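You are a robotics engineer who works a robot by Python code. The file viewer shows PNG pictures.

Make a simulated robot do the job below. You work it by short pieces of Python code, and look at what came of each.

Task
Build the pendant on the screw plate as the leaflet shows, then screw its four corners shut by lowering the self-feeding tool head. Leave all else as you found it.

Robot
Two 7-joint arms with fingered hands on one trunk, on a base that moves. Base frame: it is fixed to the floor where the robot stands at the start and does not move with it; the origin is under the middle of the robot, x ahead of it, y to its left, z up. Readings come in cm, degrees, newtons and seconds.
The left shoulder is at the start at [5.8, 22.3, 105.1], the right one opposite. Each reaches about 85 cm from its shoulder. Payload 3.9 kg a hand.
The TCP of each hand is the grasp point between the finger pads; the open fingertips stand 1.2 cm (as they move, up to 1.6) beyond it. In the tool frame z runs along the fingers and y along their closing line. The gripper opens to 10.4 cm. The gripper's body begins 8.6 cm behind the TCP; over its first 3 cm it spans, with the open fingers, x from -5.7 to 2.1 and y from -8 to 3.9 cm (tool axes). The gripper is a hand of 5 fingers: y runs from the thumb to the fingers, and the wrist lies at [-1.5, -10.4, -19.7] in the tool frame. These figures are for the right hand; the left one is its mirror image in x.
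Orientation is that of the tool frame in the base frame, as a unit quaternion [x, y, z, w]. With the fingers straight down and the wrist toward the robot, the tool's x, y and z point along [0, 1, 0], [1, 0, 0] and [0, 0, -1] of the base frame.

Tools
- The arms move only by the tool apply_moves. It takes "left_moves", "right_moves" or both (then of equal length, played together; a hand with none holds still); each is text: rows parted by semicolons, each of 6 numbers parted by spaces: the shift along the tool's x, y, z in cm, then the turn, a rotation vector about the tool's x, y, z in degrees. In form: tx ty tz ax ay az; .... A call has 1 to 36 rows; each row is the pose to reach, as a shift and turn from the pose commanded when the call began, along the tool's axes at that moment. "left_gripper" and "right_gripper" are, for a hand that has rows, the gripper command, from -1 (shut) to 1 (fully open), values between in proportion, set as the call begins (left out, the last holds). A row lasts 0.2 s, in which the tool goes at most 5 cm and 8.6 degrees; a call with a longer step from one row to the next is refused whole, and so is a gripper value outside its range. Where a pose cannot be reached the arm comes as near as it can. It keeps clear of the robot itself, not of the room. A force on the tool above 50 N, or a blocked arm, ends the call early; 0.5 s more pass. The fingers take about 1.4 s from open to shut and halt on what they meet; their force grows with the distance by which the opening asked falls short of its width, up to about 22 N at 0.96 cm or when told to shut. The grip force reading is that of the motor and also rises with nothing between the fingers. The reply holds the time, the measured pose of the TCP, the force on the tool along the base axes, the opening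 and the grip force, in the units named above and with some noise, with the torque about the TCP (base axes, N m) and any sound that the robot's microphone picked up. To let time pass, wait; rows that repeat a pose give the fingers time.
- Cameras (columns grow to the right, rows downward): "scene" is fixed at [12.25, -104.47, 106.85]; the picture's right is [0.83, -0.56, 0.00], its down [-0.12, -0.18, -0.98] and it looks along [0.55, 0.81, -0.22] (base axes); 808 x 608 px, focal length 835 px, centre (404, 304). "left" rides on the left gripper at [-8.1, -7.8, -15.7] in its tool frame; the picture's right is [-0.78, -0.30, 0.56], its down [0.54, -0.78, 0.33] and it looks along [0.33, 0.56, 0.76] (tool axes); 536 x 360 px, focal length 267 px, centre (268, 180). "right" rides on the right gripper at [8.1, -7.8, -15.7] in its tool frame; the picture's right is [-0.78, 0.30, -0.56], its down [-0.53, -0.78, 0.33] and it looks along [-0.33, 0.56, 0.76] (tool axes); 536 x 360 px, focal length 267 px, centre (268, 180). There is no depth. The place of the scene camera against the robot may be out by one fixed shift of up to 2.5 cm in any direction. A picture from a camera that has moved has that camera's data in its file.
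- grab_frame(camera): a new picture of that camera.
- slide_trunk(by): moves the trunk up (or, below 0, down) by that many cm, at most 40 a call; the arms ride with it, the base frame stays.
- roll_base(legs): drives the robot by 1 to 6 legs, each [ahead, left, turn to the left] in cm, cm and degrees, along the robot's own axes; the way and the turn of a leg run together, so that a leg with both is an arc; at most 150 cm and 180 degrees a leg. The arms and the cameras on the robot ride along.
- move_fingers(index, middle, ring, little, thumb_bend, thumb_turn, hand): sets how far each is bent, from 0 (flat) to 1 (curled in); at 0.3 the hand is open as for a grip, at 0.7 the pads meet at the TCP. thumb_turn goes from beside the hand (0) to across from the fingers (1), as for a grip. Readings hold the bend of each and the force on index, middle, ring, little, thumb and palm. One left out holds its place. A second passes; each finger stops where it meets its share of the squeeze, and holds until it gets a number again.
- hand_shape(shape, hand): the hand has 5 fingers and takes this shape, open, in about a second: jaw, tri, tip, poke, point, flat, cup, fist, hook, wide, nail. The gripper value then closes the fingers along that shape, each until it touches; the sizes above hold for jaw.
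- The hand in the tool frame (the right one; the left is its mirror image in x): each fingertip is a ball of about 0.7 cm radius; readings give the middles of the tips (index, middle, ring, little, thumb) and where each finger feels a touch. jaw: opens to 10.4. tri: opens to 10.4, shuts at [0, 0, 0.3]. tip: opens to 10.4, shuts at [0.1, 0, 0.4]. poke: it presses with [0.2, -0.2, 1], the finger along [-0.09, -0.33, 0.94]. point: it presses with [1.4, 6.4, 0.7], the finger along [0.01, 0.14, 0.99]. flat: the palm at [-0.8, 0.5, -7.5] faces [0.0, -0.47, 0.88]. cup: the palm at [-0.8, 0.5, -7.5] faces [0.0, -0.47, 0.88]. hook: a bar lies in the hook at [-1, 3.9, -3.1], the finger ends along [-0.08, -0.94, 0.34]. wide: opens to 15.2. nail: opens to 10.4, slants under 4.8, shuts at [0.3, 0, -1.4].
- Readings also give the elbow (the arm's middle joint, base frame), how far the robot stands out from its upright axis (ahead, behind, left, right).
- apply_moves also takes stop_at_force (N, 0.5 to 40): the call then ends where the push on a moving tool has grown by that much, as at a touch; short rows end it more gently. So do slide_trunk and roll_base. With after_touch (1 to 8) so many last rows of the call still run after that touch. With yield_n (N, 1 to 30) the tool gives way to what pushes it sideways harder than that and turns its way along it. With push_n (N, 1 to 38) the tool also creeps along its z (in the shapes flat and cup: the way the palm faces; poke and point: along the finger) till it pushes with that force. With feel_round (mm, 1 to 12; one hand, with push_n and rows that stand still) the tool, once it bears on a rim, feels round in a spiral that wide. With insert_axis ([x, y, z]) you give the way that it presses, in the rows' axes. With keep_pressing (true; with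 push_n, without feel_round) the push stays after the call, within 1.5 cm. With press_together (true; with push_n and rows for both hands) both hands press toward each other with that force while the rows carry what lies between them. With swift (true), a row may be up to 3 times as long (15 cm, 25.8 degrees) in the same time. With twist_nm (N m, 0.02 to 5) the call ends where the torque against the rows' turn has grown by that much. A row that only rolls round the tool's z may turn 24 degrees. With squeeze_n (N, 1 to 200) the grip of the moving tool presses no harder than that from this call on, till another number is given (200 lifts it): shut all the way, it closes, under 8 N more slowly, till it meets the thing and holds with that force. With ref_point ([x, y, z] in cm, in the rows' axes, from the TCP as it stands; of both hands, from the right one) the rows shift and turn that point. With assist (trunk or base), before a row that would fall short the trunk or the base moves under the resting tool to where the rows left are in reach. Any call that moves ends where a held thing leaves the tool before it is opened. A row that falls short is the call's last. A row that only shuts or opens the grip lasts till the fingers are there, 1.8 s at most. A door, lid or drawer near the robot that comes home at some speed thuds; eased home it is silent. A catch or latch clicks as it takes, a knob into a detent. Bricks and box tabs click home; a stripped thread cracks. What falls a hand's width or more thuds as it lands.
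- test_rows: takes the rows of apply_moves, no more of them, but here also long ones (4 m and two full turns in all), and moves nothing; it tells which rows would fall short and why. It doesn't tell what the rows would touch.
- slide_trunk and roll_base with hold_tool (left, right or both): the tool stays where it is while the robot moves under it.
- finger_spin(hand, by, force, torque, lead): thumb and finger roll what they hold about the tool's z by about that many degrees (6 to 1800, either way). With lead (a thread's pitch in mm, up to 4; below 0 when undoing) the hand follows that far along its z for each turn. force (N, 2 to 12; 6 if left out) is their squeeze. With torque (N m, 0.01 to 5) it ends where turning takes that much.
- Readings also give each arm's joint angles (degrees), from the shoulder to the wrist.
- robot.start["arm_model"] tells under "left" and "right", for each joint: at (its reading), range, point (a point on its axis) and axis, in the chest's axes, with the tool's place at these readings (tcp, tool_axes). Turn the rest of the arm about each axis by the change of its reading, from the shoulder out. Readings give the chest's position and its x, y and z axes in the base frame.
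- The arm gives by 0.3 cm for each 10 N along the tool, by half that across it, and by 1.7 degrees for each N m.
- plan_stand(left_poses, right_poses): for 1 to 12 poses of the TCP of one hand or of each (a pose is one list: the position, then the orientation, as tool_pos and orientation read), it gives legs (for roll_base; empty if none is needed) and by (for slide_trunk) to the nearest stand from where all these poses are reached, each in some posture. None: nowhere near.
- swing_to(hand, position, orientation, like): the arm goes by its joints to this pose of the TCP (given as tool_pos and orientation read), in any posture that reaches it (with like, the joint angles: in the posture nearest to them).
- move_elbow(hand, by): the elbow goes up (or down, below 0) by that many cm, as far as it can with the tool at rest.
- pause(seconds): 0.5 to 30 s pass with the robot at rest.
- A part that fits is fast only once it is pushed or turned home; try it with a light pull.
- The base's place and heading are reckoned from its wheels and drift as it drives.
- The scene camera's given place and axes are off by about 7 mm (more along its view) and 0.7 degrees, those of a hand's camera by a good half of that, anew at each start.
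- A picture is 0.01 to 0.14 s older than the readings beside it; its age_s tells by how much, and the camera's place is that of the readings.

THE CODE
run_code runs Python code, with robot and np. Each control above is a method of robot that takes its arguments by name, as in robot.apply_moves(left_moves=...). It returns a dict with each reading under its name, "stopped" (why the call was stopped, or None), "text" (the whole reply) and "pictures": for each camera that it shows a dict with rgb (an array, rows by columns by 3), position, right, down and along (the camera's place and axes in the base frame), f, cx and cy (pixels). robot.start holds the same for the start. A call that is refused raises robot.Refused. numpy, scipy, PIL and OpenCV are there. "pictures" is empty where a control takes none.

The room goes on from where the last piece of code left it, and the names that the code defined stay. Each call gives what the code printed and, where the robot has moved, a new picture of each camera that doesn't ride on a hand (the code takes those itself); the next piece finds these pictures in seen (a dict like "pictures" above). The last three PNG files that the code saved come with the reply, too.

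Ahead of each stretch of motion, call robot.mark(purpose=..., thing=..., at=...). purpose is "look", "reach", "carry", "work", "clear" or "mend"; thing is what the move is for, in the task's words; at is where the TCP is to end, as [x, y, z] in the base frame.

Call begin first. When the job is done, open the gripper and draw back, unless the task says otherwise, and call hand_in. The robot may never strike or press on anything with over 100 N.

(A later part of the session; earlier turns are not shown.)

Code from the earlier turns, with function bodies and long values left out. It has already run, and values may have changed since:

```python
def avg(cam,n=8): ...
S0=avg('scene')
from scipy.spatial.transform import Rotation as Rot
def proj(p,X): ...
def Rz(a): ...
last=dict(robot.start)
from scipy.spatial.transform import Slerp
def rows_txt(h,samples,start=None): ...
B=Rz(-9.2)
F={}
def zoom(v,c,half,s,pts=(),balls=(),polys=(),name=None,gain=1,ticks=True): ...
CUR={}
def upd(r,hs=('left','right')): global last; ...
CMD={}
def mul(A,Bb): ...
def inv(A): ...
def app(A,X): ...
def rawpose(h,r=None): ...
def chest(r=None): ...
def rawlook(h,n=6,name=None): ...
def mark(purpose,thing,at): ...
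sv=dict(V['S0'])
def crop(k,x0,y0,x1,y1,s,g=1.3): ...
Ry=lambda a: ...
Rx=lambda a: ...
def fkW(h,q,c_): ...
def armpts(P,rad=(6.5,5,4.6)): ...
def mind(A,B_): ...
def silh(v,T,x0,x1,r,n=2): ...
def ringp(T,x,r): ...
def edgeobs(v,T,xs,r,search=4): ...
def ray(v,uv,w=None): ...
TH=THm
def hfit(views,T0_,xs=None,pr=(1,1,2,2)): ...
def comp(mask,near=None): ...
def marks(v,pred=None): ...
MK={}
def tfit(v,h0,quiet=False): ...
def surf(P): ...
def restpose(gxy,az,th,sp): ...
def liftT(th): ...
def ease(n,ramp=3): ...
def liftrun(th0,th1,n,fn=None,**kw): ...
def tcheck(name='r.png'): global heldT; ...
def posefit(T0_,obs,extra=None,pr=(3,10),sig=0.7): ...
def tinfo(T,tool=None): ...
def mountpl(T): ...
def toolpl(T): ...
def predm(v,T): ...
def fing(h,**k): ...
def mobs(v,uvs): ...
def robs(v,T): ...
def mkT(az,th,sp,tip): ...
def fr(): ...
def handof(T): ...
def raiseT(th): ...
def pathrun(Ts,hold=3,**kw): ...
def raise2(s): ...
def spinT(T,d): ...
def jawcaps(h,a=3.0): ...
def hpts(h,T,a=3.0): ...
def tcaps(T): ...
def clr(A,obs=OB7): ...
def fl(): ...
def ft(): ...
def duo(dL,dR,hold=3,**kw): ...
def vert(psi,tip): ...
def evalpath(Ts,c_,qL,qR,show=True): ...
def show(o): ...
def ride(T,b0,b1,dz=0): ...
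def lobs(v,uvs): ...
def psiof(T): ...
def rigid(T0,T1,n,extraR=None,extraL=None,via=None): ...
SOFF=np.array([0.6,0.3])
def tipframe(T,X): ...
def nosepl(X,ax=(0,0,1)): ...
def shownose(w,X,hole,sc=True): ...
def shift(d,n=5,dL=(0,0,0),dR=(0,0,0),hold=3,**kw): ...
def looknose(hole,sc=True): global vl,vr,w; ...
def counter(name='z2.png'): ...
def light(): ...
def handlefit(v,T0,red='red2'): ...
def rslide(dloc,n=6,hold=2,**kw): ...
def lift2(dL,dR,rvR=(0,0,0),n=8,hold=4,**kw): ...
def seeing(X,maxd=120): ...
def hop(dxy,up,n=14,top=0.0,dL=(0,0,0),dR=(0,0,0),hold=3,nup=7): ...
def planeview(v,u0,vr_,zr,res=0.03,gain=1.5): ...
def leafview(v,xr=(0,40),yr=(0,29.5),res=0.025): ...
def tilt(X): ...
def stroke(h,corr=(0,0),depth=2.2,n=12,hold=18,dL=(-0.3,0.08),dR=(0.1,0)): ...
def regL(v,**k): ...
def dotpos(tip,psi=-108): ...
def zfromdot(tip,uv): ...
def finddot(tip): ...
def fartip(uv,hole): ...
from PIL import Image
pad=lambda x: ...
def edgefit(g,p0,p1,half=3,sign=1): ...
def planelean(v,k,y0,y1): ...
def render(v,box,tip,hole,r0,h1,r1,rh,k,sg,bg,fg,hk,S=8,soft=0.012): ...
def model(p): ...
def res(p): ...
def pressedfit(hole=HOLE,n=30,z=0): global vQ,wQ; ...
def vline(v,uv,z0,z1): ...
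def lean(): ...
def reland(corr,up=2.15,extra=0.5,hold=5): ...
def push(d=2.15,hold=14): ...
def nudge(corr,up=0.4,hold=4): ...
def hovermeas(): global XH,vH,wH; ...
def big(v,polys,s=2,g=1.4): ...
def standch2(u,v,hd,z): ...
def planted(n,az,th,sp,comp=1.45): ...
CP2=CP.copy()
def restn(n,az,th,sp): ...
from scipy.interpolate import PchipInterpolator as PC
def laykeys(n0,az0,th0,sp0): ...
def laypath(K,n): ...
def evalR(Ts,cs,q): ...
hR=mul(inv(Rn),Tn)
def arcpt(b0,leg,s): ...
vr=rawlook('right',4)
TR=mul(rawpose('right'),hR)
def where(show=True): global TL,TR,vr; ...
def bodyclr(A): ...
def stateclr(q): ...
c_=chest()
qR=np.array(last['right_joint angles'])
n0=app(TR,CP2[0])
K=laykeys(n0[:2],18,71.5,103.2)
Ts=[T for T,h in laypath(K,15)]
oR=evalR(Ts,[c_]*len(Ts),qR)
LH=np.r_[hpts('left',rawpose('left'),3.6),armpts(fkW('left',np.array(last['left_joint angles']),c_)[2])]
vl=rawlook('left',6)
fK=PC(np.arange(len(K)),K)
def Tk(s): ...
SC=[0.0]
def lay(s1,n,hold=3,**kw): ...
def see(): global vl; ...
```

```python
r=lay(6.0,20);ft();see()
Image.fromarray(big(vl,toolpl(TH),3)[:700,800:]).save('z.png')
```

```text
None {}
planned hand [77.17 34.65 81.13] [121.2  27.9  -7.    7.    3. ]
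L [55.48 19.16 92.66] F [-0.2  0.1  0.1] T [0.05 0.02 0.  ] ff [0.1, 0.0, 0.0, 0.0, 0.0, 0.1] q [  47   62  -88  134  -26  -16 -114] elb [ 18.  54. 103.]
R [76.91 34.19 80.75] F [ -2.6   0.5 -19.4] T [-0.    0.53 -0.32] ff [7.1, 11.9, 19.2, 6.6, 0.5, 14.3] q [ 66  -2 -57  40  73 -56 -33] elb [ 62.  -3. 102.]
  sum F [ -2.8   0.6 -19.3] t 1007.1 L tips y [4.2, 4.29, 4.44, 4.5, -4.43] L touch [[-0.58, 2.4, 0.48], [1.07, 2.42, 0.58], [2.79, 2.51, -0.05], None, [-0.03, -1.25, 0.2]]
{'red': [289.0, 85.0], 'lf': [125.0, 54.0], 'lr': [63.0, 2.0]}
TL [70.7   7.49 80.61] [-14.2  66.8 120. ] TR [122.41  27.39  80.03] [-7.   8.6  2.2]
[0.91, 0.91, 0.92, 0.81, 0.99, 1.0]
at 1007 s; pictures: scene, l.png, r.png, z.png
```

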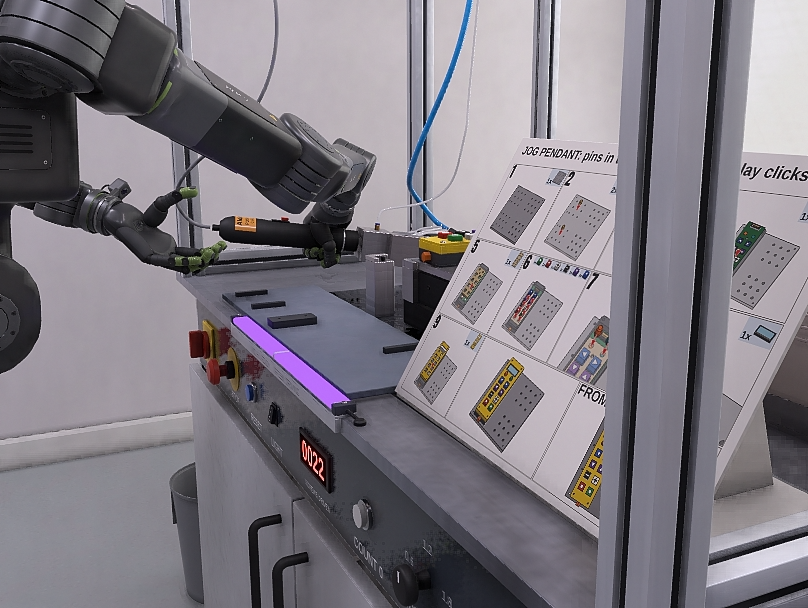

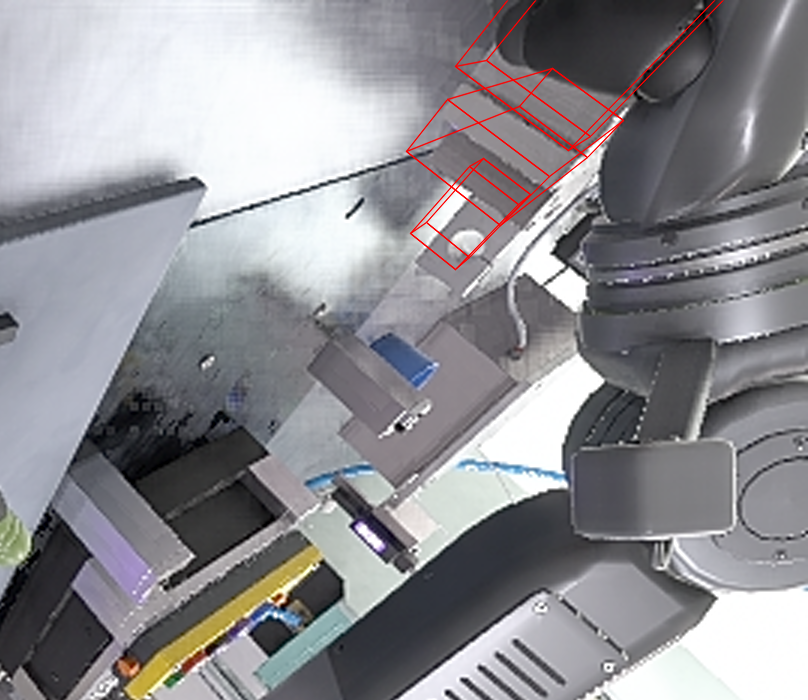

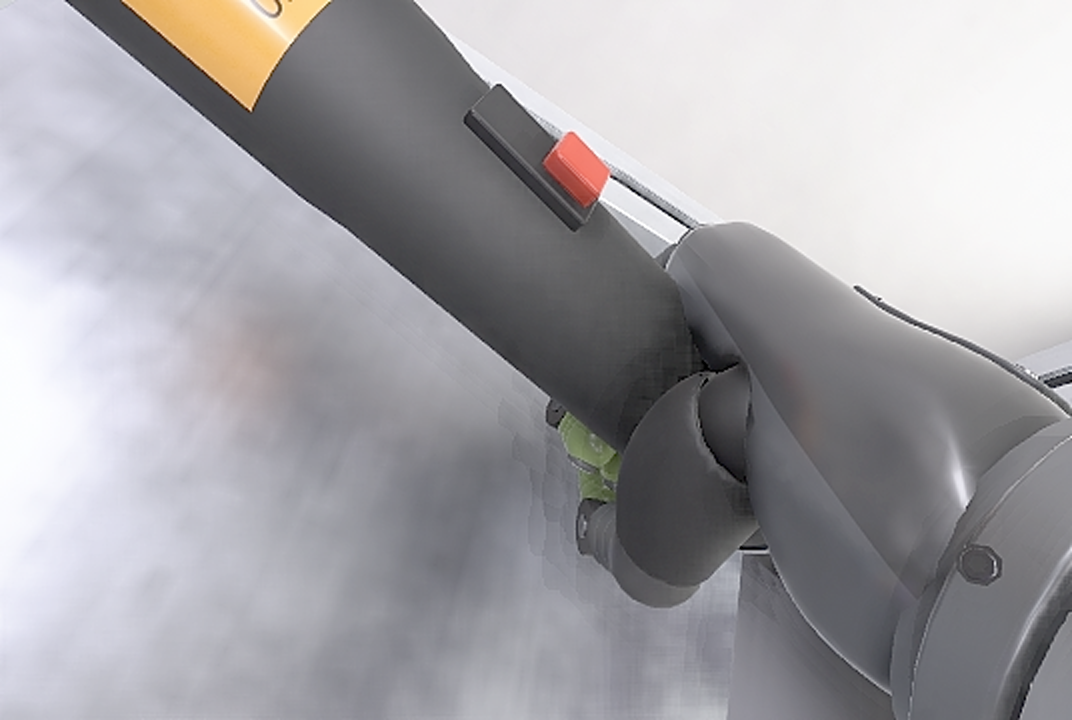

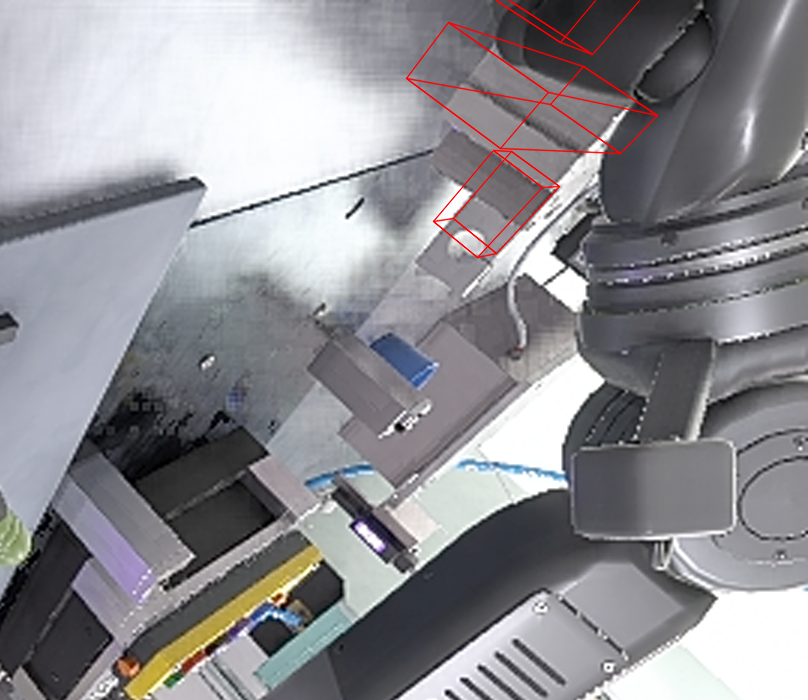

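```python
vl=rawlook('left',16);CUR.clear();sv['rgb']=avg('scene',10)['rgb']
Image.fromarray(np.hstack([zoom(vl,(420,70),40,11,gain=1.3),zoom(vl,(420,70),40,11,polys=mountpl(TR),pts=[[106.3,19.1,80.72],F['w1']['X'],F['w2']['X']],gain=1.3)])).save('z.png')
Image.fromarray(np.vstack([crop(sv,190,190,490,290,6,g=1.4),crop(S0,190,190,490,290,6,g=1.4)])).save('z2.png')
for X_ in ([-19,-12.7,1.85],[-19,-12.7,-1.85],[-19,-17.5,1.85],[-19,-17.5,-1.85],[-15.3,-17.5,1.85],[-15.3,-17.5,-1.85]): print(X_,np.round(proj(vl,app(TR,X_)),1))
print(MK)
```

```text
[-19, -12.7, 1.85] [439.4  68.1]
[-19, -12.7, -1.85] [423.   55.4]
[-19, -17.5, 1.85] [418.4  89.8]
[-19, -17.5, -1.85] [403.4  77.7]
[-15.3, -17.5, 1.85] [423.3  85.8]
[-15.3, -17.5, -1.85] [408.9  74.3]
{'blue': array([-36.98,  -4.1 ,   3.85]), 'red': array([-51.94,   0.05,   2.71]), 'lf': array([-56.97,  -1.99,   0.04]), 'lr': array([-60.19,  -2.14,   0.4 ]), 'red2': array([-52.99,   0.05,   2.71])}
at 1007 s; pictures: z.png, z2.png
```

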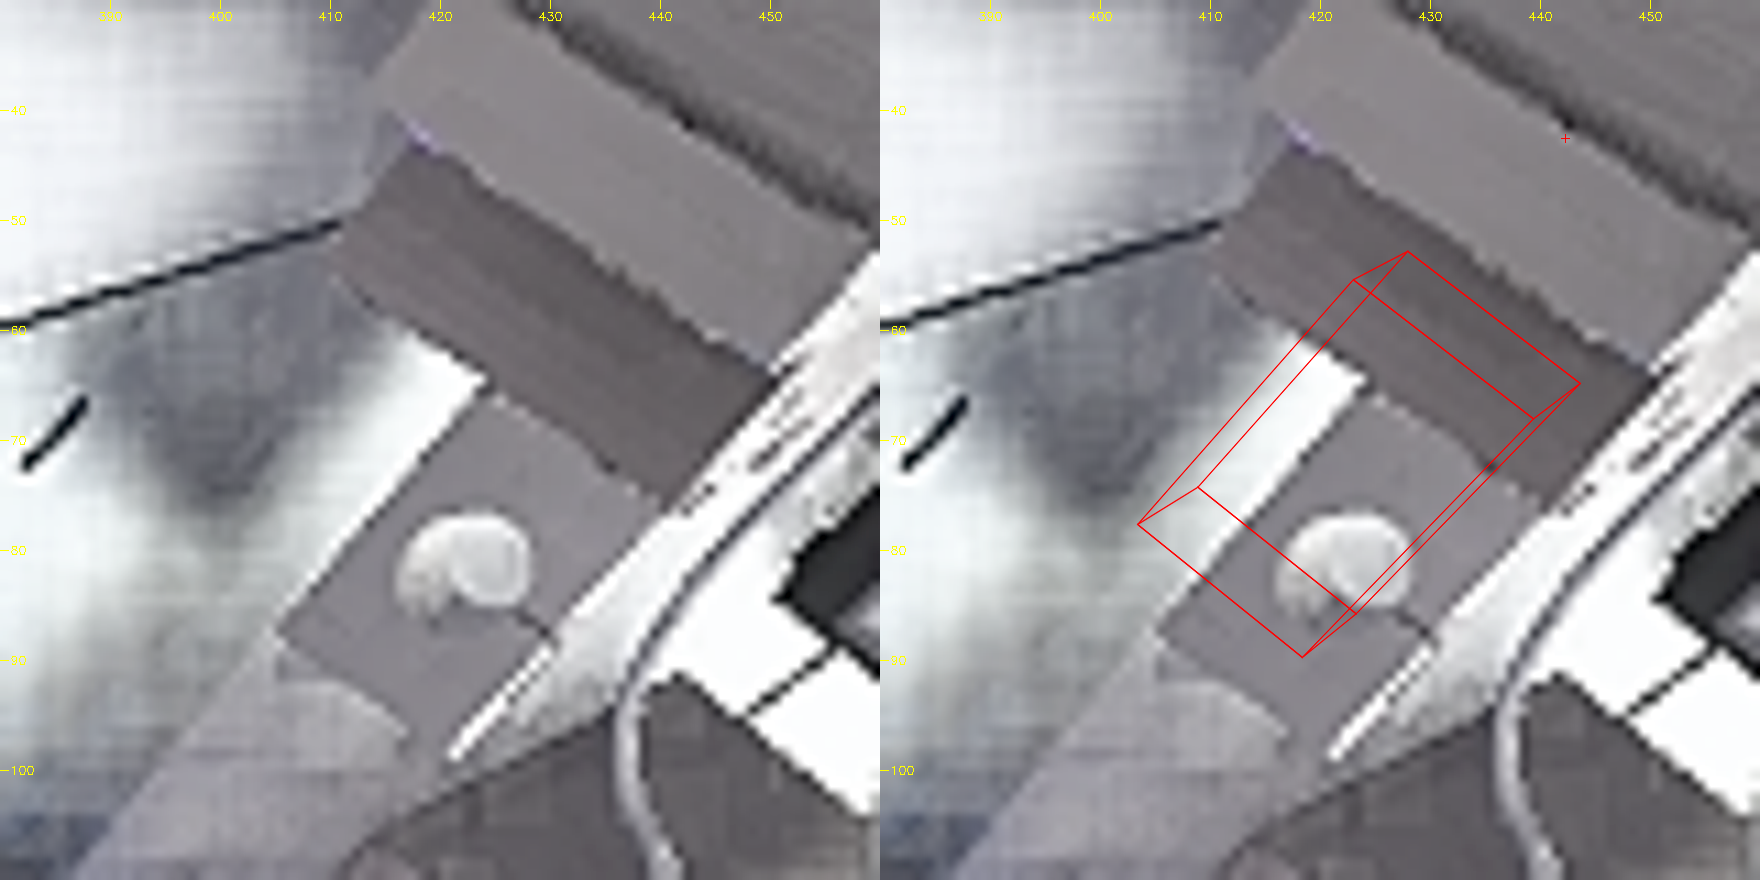

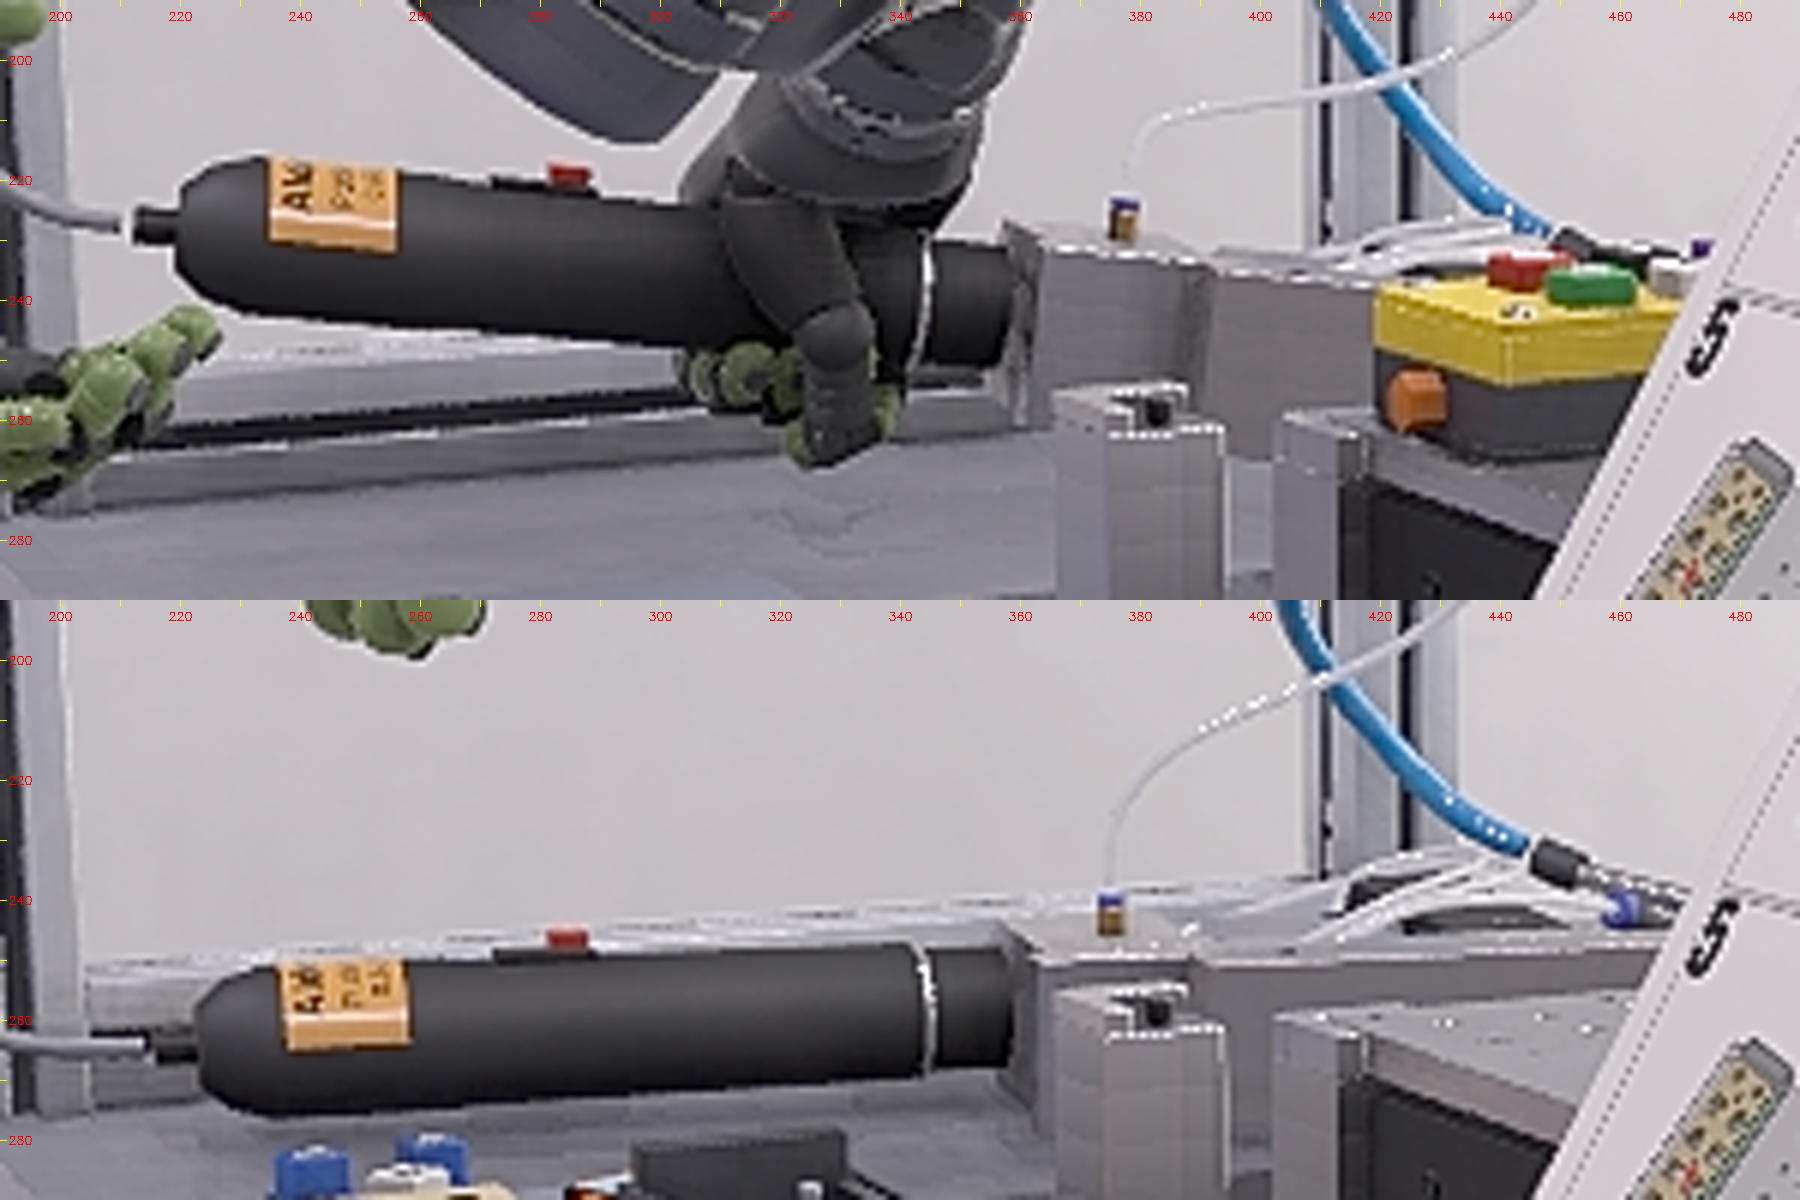

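```python
s2=dict(sv);s2['cx']=sv['cx']+SOFF[0];s2['cy']=sv['cy']+SOFF[1]
print('S0 check',np.round(proj(s2,app(TH,MK['blue'])),1),np.round(proj(s2,app(TH,MK['red'])),1))
ob=mobs(vl,[None,None,(420.3,99.2),(404.8,87.7),None,None])
m=marks(vr);ob+=[(vr,MK['red'],m['red']),(vr,MK['lf'],m['lf'])]
dB=proj(s2,app(TH,MK['blue']))-np.array([375.2,239.8]);dRd=proj(s2,app(TH,MK['red']))-np.array([284.5,246.6])
ob+=[(s2,MK['blue'],np.array([377.5,224])+dB),(s2,MK['red'],np.array([284.8,219])+dRd)]
Tf=posefit(TR,ob,sig=1.5)
def dev(T):
    print('az,th,spin',np.round(Rot.from_matrix(T[1]).as_euler('ZYX',degrees=True),1),'dev nose/com/handle/rear',[np.round(app(T,p)-app(TH,p),1).tolist() for p in ([0,0,0],[-32,-2.7,0],[-46,0,0],[-62.5,0,0])])
    P_=app(T,CP2);print('contact pts',np.round(P_,1).tolist())
dev(Tf);print(last['right_fingertips'],np.round(app(rawpose('right'),np.array(last['right_fingertips'])),1));print('axis in hand',app(mul(inv(rawpose('right')),Tf),[-46,0,0]))
```

```text
S0 check [373.5 239. ] [284.7 246. ]
res [ 0.1 -0.2 -0.3  0.2 -0.  -0.1 -0.   0.1  0.1 -0.1  0.   0. ]
az,th,spin [-10.1   8.5  -2.8] dev nose/com/handle/rear [[-1.4, -2.2, -2.6], [-1.0, -2.1, 2.3], [-0.8, -2.0, 4.2], [-0.6, -2.0, 6.7]]
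contact pts [[121.0, 25.6, 80.3], [108.6, 19.9, 79.7], [108.2, 17.6, 79.8], [107.1, 15.1, 80.4], [107.8, 15.2, 84.9], [104.4, 10.7, 81.4], [104.9, 10.8, 85.0], [88.4, 33.8, 82.5], [82.3, 24.7, 83.7]]
[[0.5, -1.74, -4.21], [-0.92, -1.6, -4.28], [-2.33, -2.36, -4.62], [-3.41, -1.38, -2.63], [-1.63, -0.82, -1.8]] [[76.7 32.3 84.9]
 [78.1 32.3 84.8]
 [79.5 31.4 85. ]
 [80.4 32.4 82.9]
 [78.6 33.1 82.3]]
axis in hand [-0.22 -0.55 -6.24]
at 1007 s; pictures: none, as the robot has not moved
```

```python
H0=rawpose('right');g=app(H0,[0,-0.3,-6.0]);Rt=Rz(-5.5)@Ry(4.6)@Rx(0)@hR[1].T;Q=Rt@H0[1].T;g1=g+[0.9,1.7,0.7];H1=(g1+Q@(H0[0]-g),Rt);print(np.round(H0[0],2),np.round(H1[0],2))
sl=Slerp([0,1],Rot.from_matrix([H0[1],H1[1]]));sm=[(H0[0]+(H1[0]-H0[0])*s,sl(min(s,1)).as_matrix()) for s in ease(9)];sm+=[sm[-1]]*3
r=upd(robot.apply_moves(right_moves=rows_txt('right',sm,H0)));CMD.clear();print(r['stopped'],[k for k in r if 'reach' in k or k=='heard']);ft();where()
vl=rawlook('left',10);CUR.clear();sv['rgb']=avg('scene',6)['rgb']
Image.fromarray(np.hstack([zoom(vl,(425,65),40,11,gain=1.3),zoom(vl,(425,65),40,11,polys=mountpl(TH),gain=1.3)])).save('z.png')
Image.fromarray(crop(sv,190,190,490,290,6,g=1.4)).save('z2.png')
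```

```text
[76.91 34.19 80.75] [78.18 35.62 81.4 ]
None []
L [55.54 19.15 92.64] F [-0.1  0.2  0.2] T [-0.02 -0.02  0.  ] ff [0.0, 0.0, 0.0, 0.0, 0.1, 0.0] q [  46   62  -88  133  -26  -16 -114] elb [ 18.  54. 103.]
R [78.12 35.31 81.16] F [ -0.9  -2.8 -23.9] T [ 0.55  1.59 -0.87] ff [7.3, 14.6, 40.1, 9.5, 0.6, 28.4] q [ 74  -6 -72  30  88 -51 -36] elb [ 62.  -0. 106.]
  sum F [ -1.1  -2.6 -23.6] t 1009.7 L tips y [4.2, 4.29, 4.44, 4.5, -4.43] L touch [[-0.58, 2.4, 0.48], [1.07, 2.42, 0.58], [2.79, 2.51, -0.05], None, [-0.03, -1.25, 0.2]]
{'red': [299.0, 82.0], 'lf': [136.0, 38.0], 'lr': [98.0, 2.0]}
TL [70.76  7.45 80.64] [-14.5  66.7 119.7] TR [123.65  28.74  82.18] [-6.9  6.4  0.5]
at 1010 s; pictures: scene, z.png, z2.png
```

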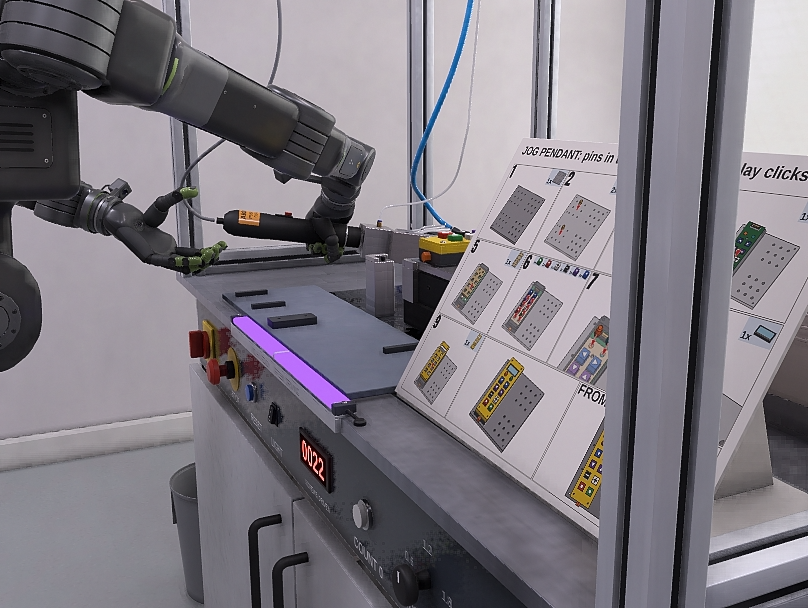

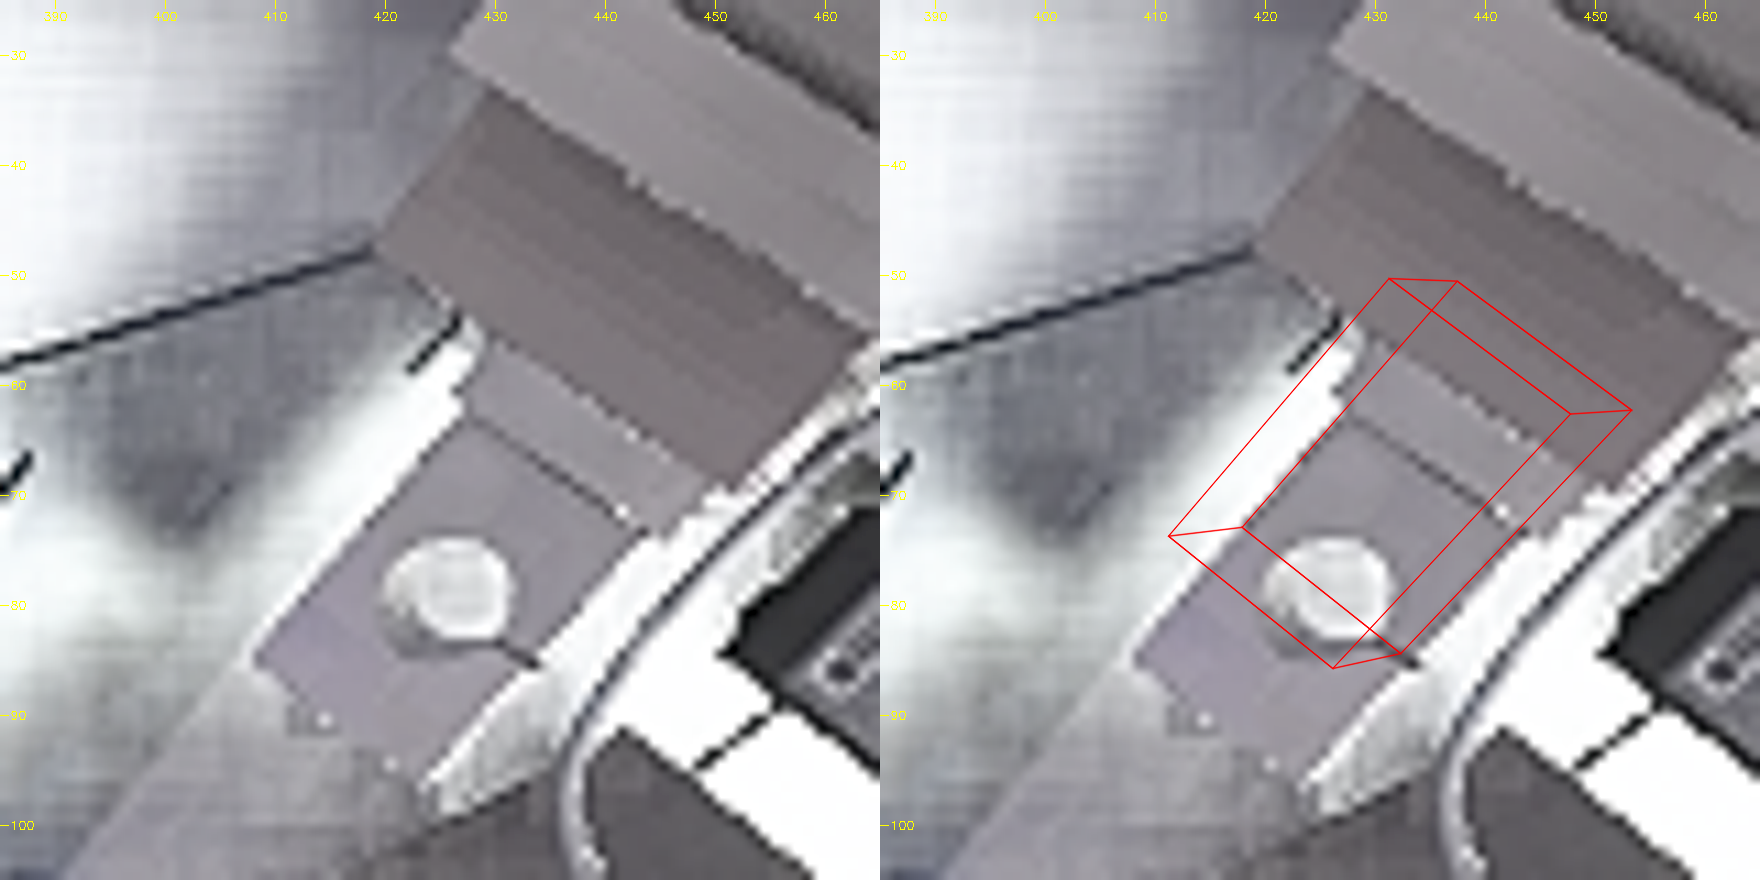

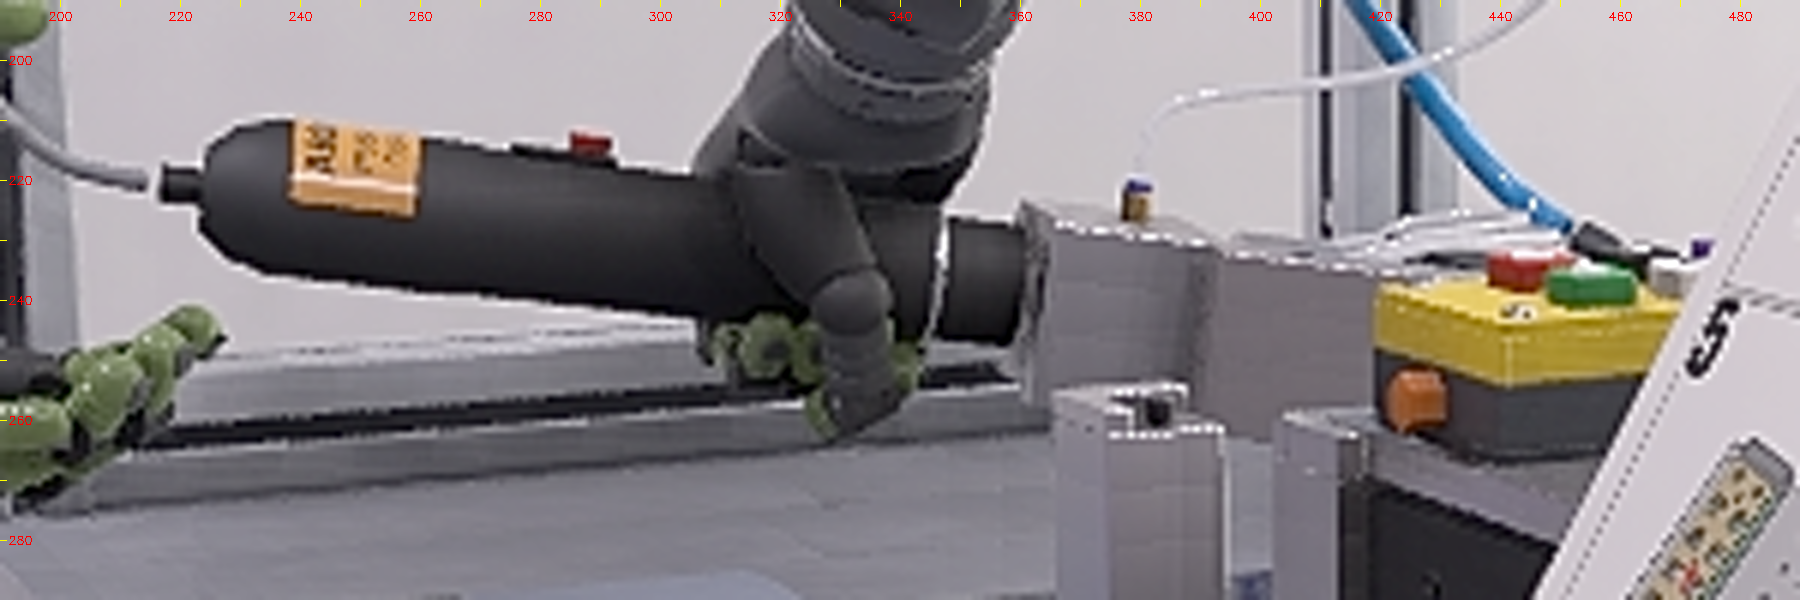

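```python
mark('clear','tool head: let it down on the bench',(78.1,35.3,81.4))
def fstep(**k):
    r=upd(robot.move_fingers(hand='right',**k));H=rawpose('right')
    print(r['stopped'],r.get('heard'),np.round(H[0],2),'F',np.round(B.T@r['right_contact_force'],1),'ff',r['right_finger forces'],'bend',r['right_bend']);print(r['right_fingertips'],'tip z',np.round(app(H,np.array(r['right_fingertips']))[:,2],1))
    sv['rgb']=avg('scene',4)['rgb'];Image.fromarray(crop(sv,190,190,490,290,6,g=1.4)).save('z2.png');vr=rawlook('right',3);Image.fromarray(big(vr,[],2,g=1.6)).save('r.png');CUR.clear();return r
r=fstep(thumb_bend=0.47)
```

```text
None None [78.15 35.29 81.19] F [  0.   -1.9 -23.6] ff [8.8, 10.7, 17.8, 10.4, 0.7, 20.8] bend [0.91, 0.91, 0.9, 0.83, 0.38, 1.0]
[[0.54, -1.62, -4.14], [-0.88, -1.69, -4.02], [-2.25, -2.38, -4.29], [-3.29, -1.7, -3.01], [-2.56, -4.18, -0.39]] tip z [85.3 85.1 85.3 84.  81.4]
at 1011 s; pictures: scene, z2.png, r.png
```

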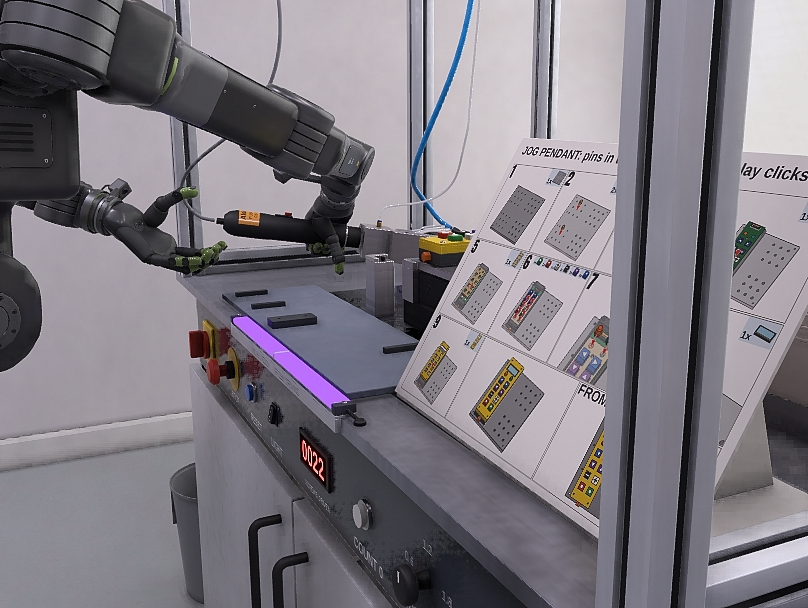

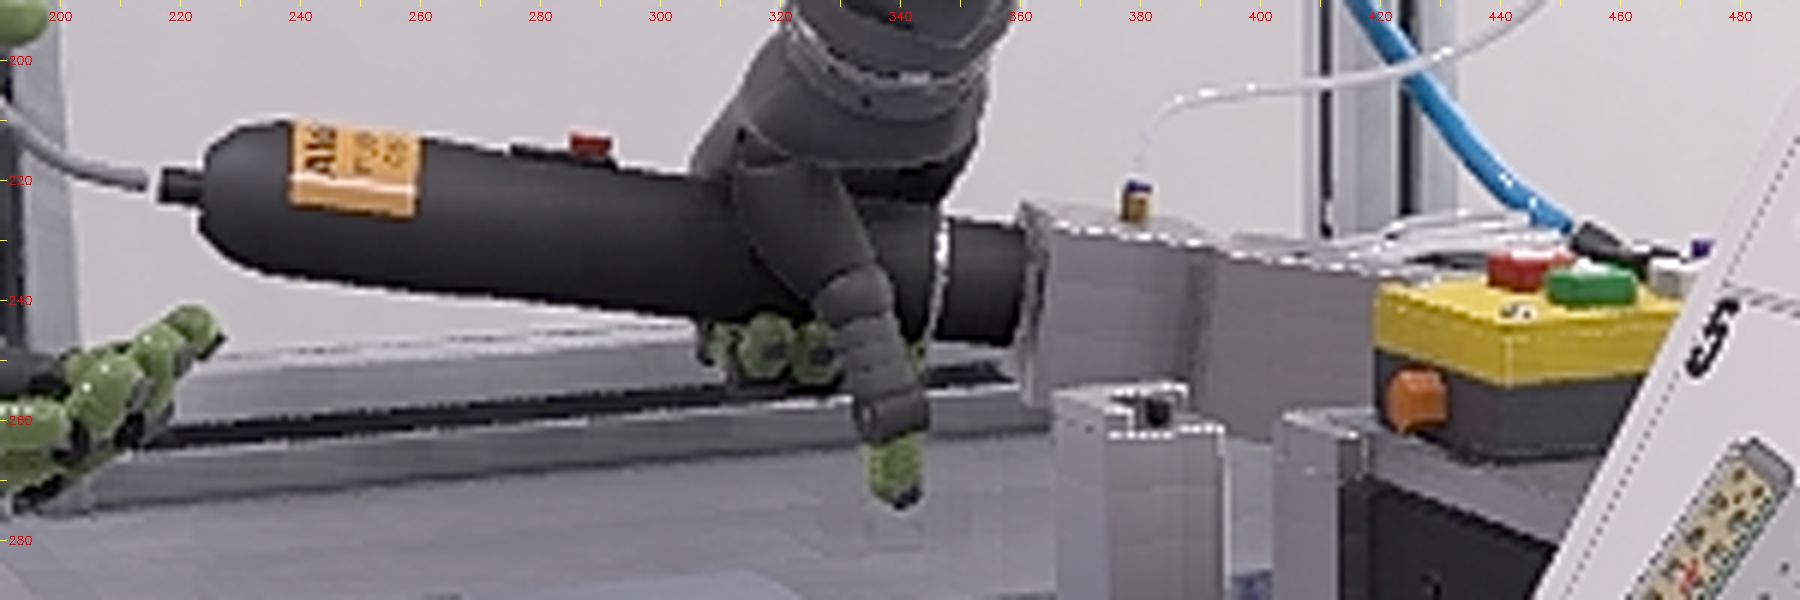

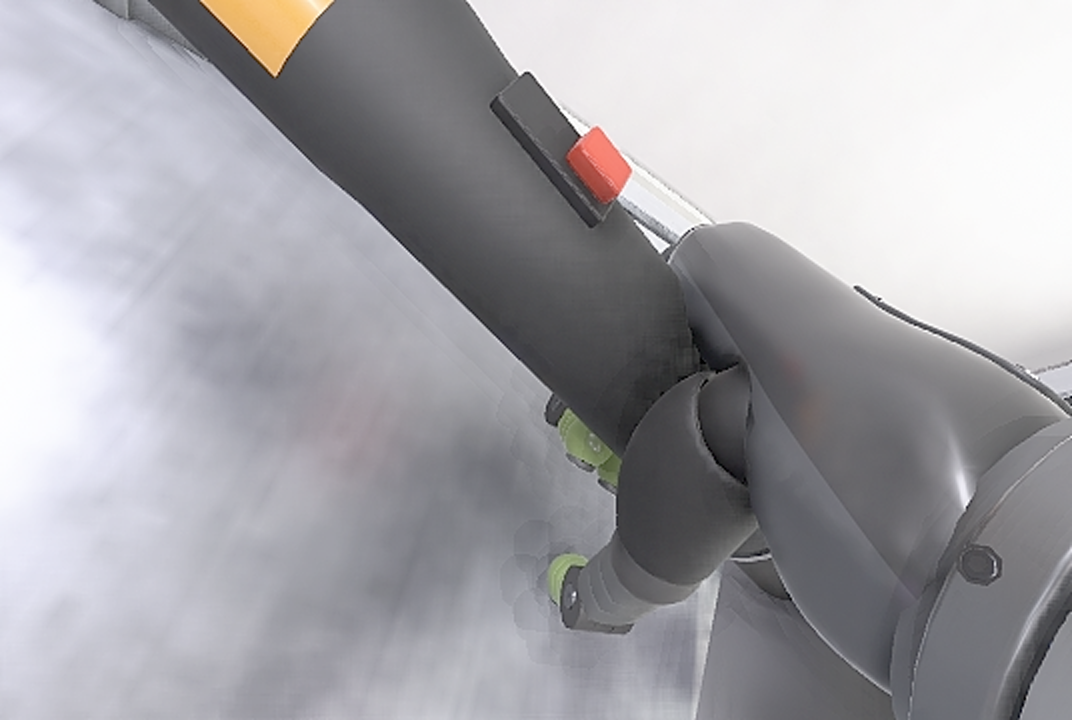

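```python
r=fstep(index=0.8,middle=0.8,ring=0.79,little=0.7,thumb_bend=0.56)
```

```text
None None [78.16 35.53 81.57] F [ -2.8   0.9 -19.1] ff [10.8, 0.1, 2.5, 0.0, 6.8, 0.1] bend [0.82, 0.81, 0.8, 0.72, 0.58, 1.0]
[[0.49, -1.39, -1.77], [-0.87, -1.39, -1.74], [-2.43, -1.58, -1.8], [-3.94, 0.23, -1.14], [-2.41, -2.11, -0.06]] tip z [83.3 83.3 83.3 82.7 81.6]
at 1013 s; pictures: scene, z2.png, r.png
```

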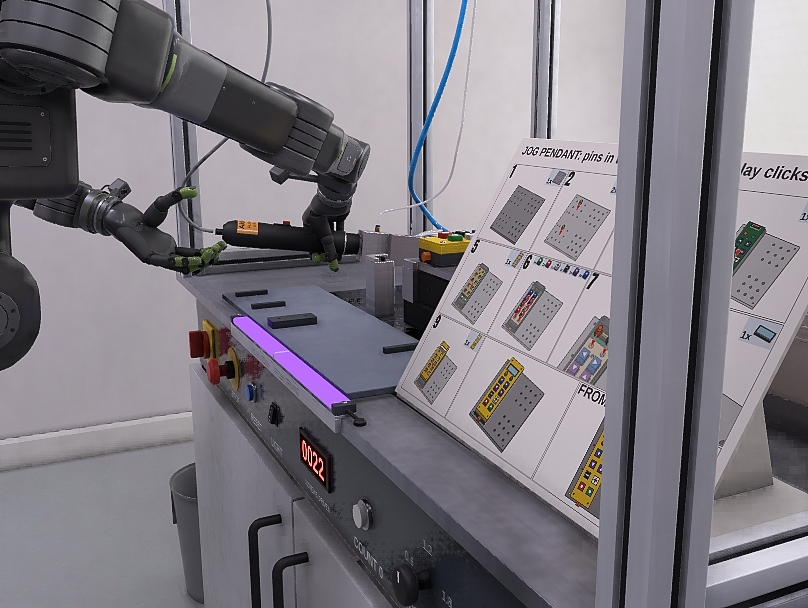

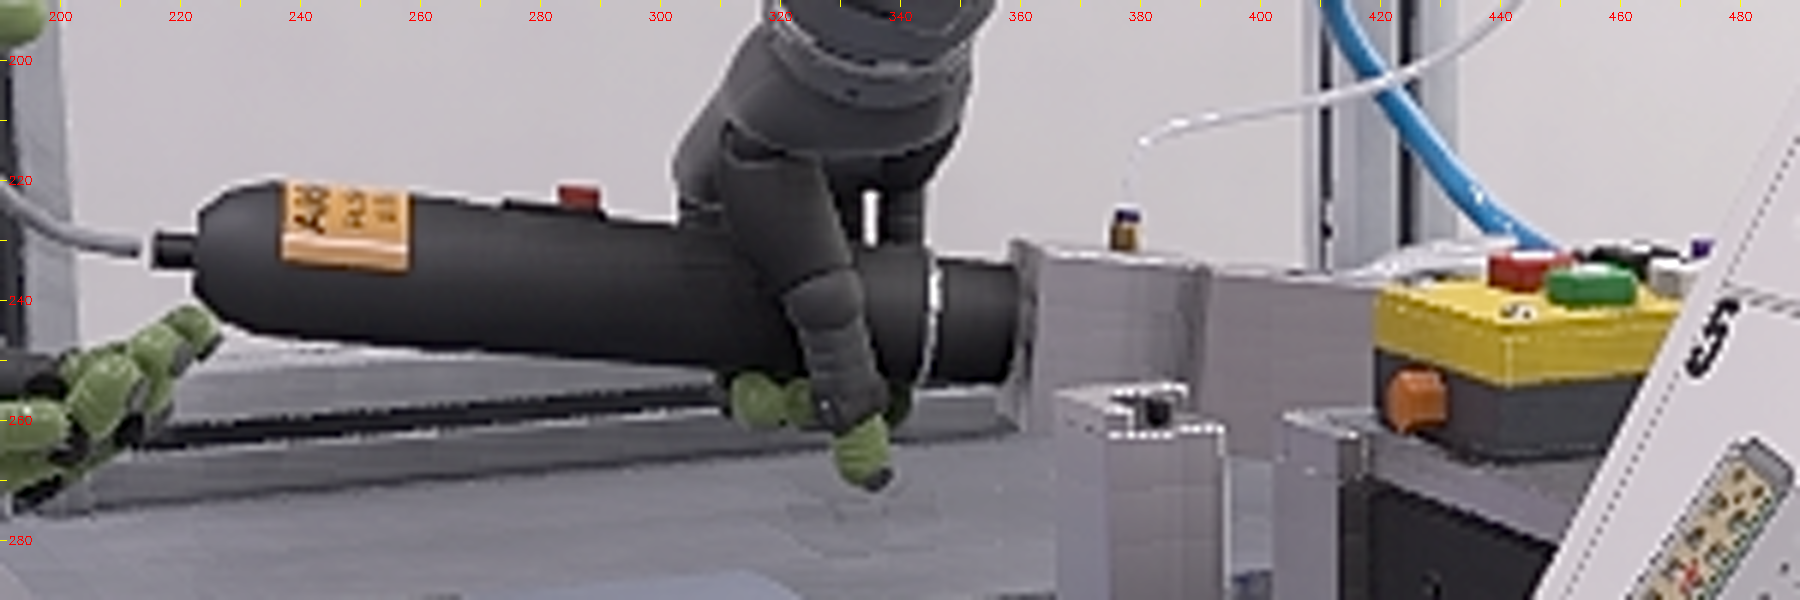

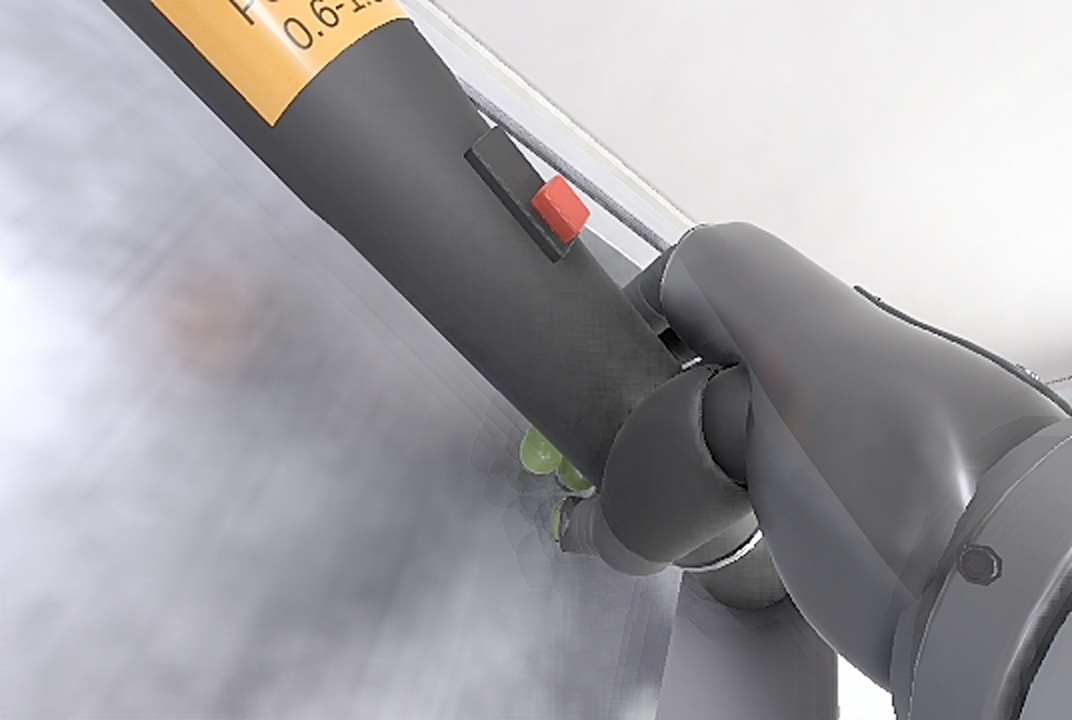

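```python
r=fstep(index=0.68,middle=0.68,ring=0.67,little=0.58,thumb_bend=0.56)
```

```text
None None [78.26 35.44 81.6 ] F [ -0.5  -1.6 -17.7] ff [8.8, 2.5, 2.2, 0.0, 18.3, 0.0] bend [0.59, 0.65, 0.64, 0.57, 0.54, 1.0]
[[0.26, 1.86, 0.65], [-1.19, 1.2, 0.6], [-2.76, 1.0, 0.53], [-4.22, 2.6, -1.19], [-2.37, -2.68, -0.02]] tip z [81.  81.  81.1 82.8 81.5]
at 1015 s; pictures: scene, z2.png, r.png
```

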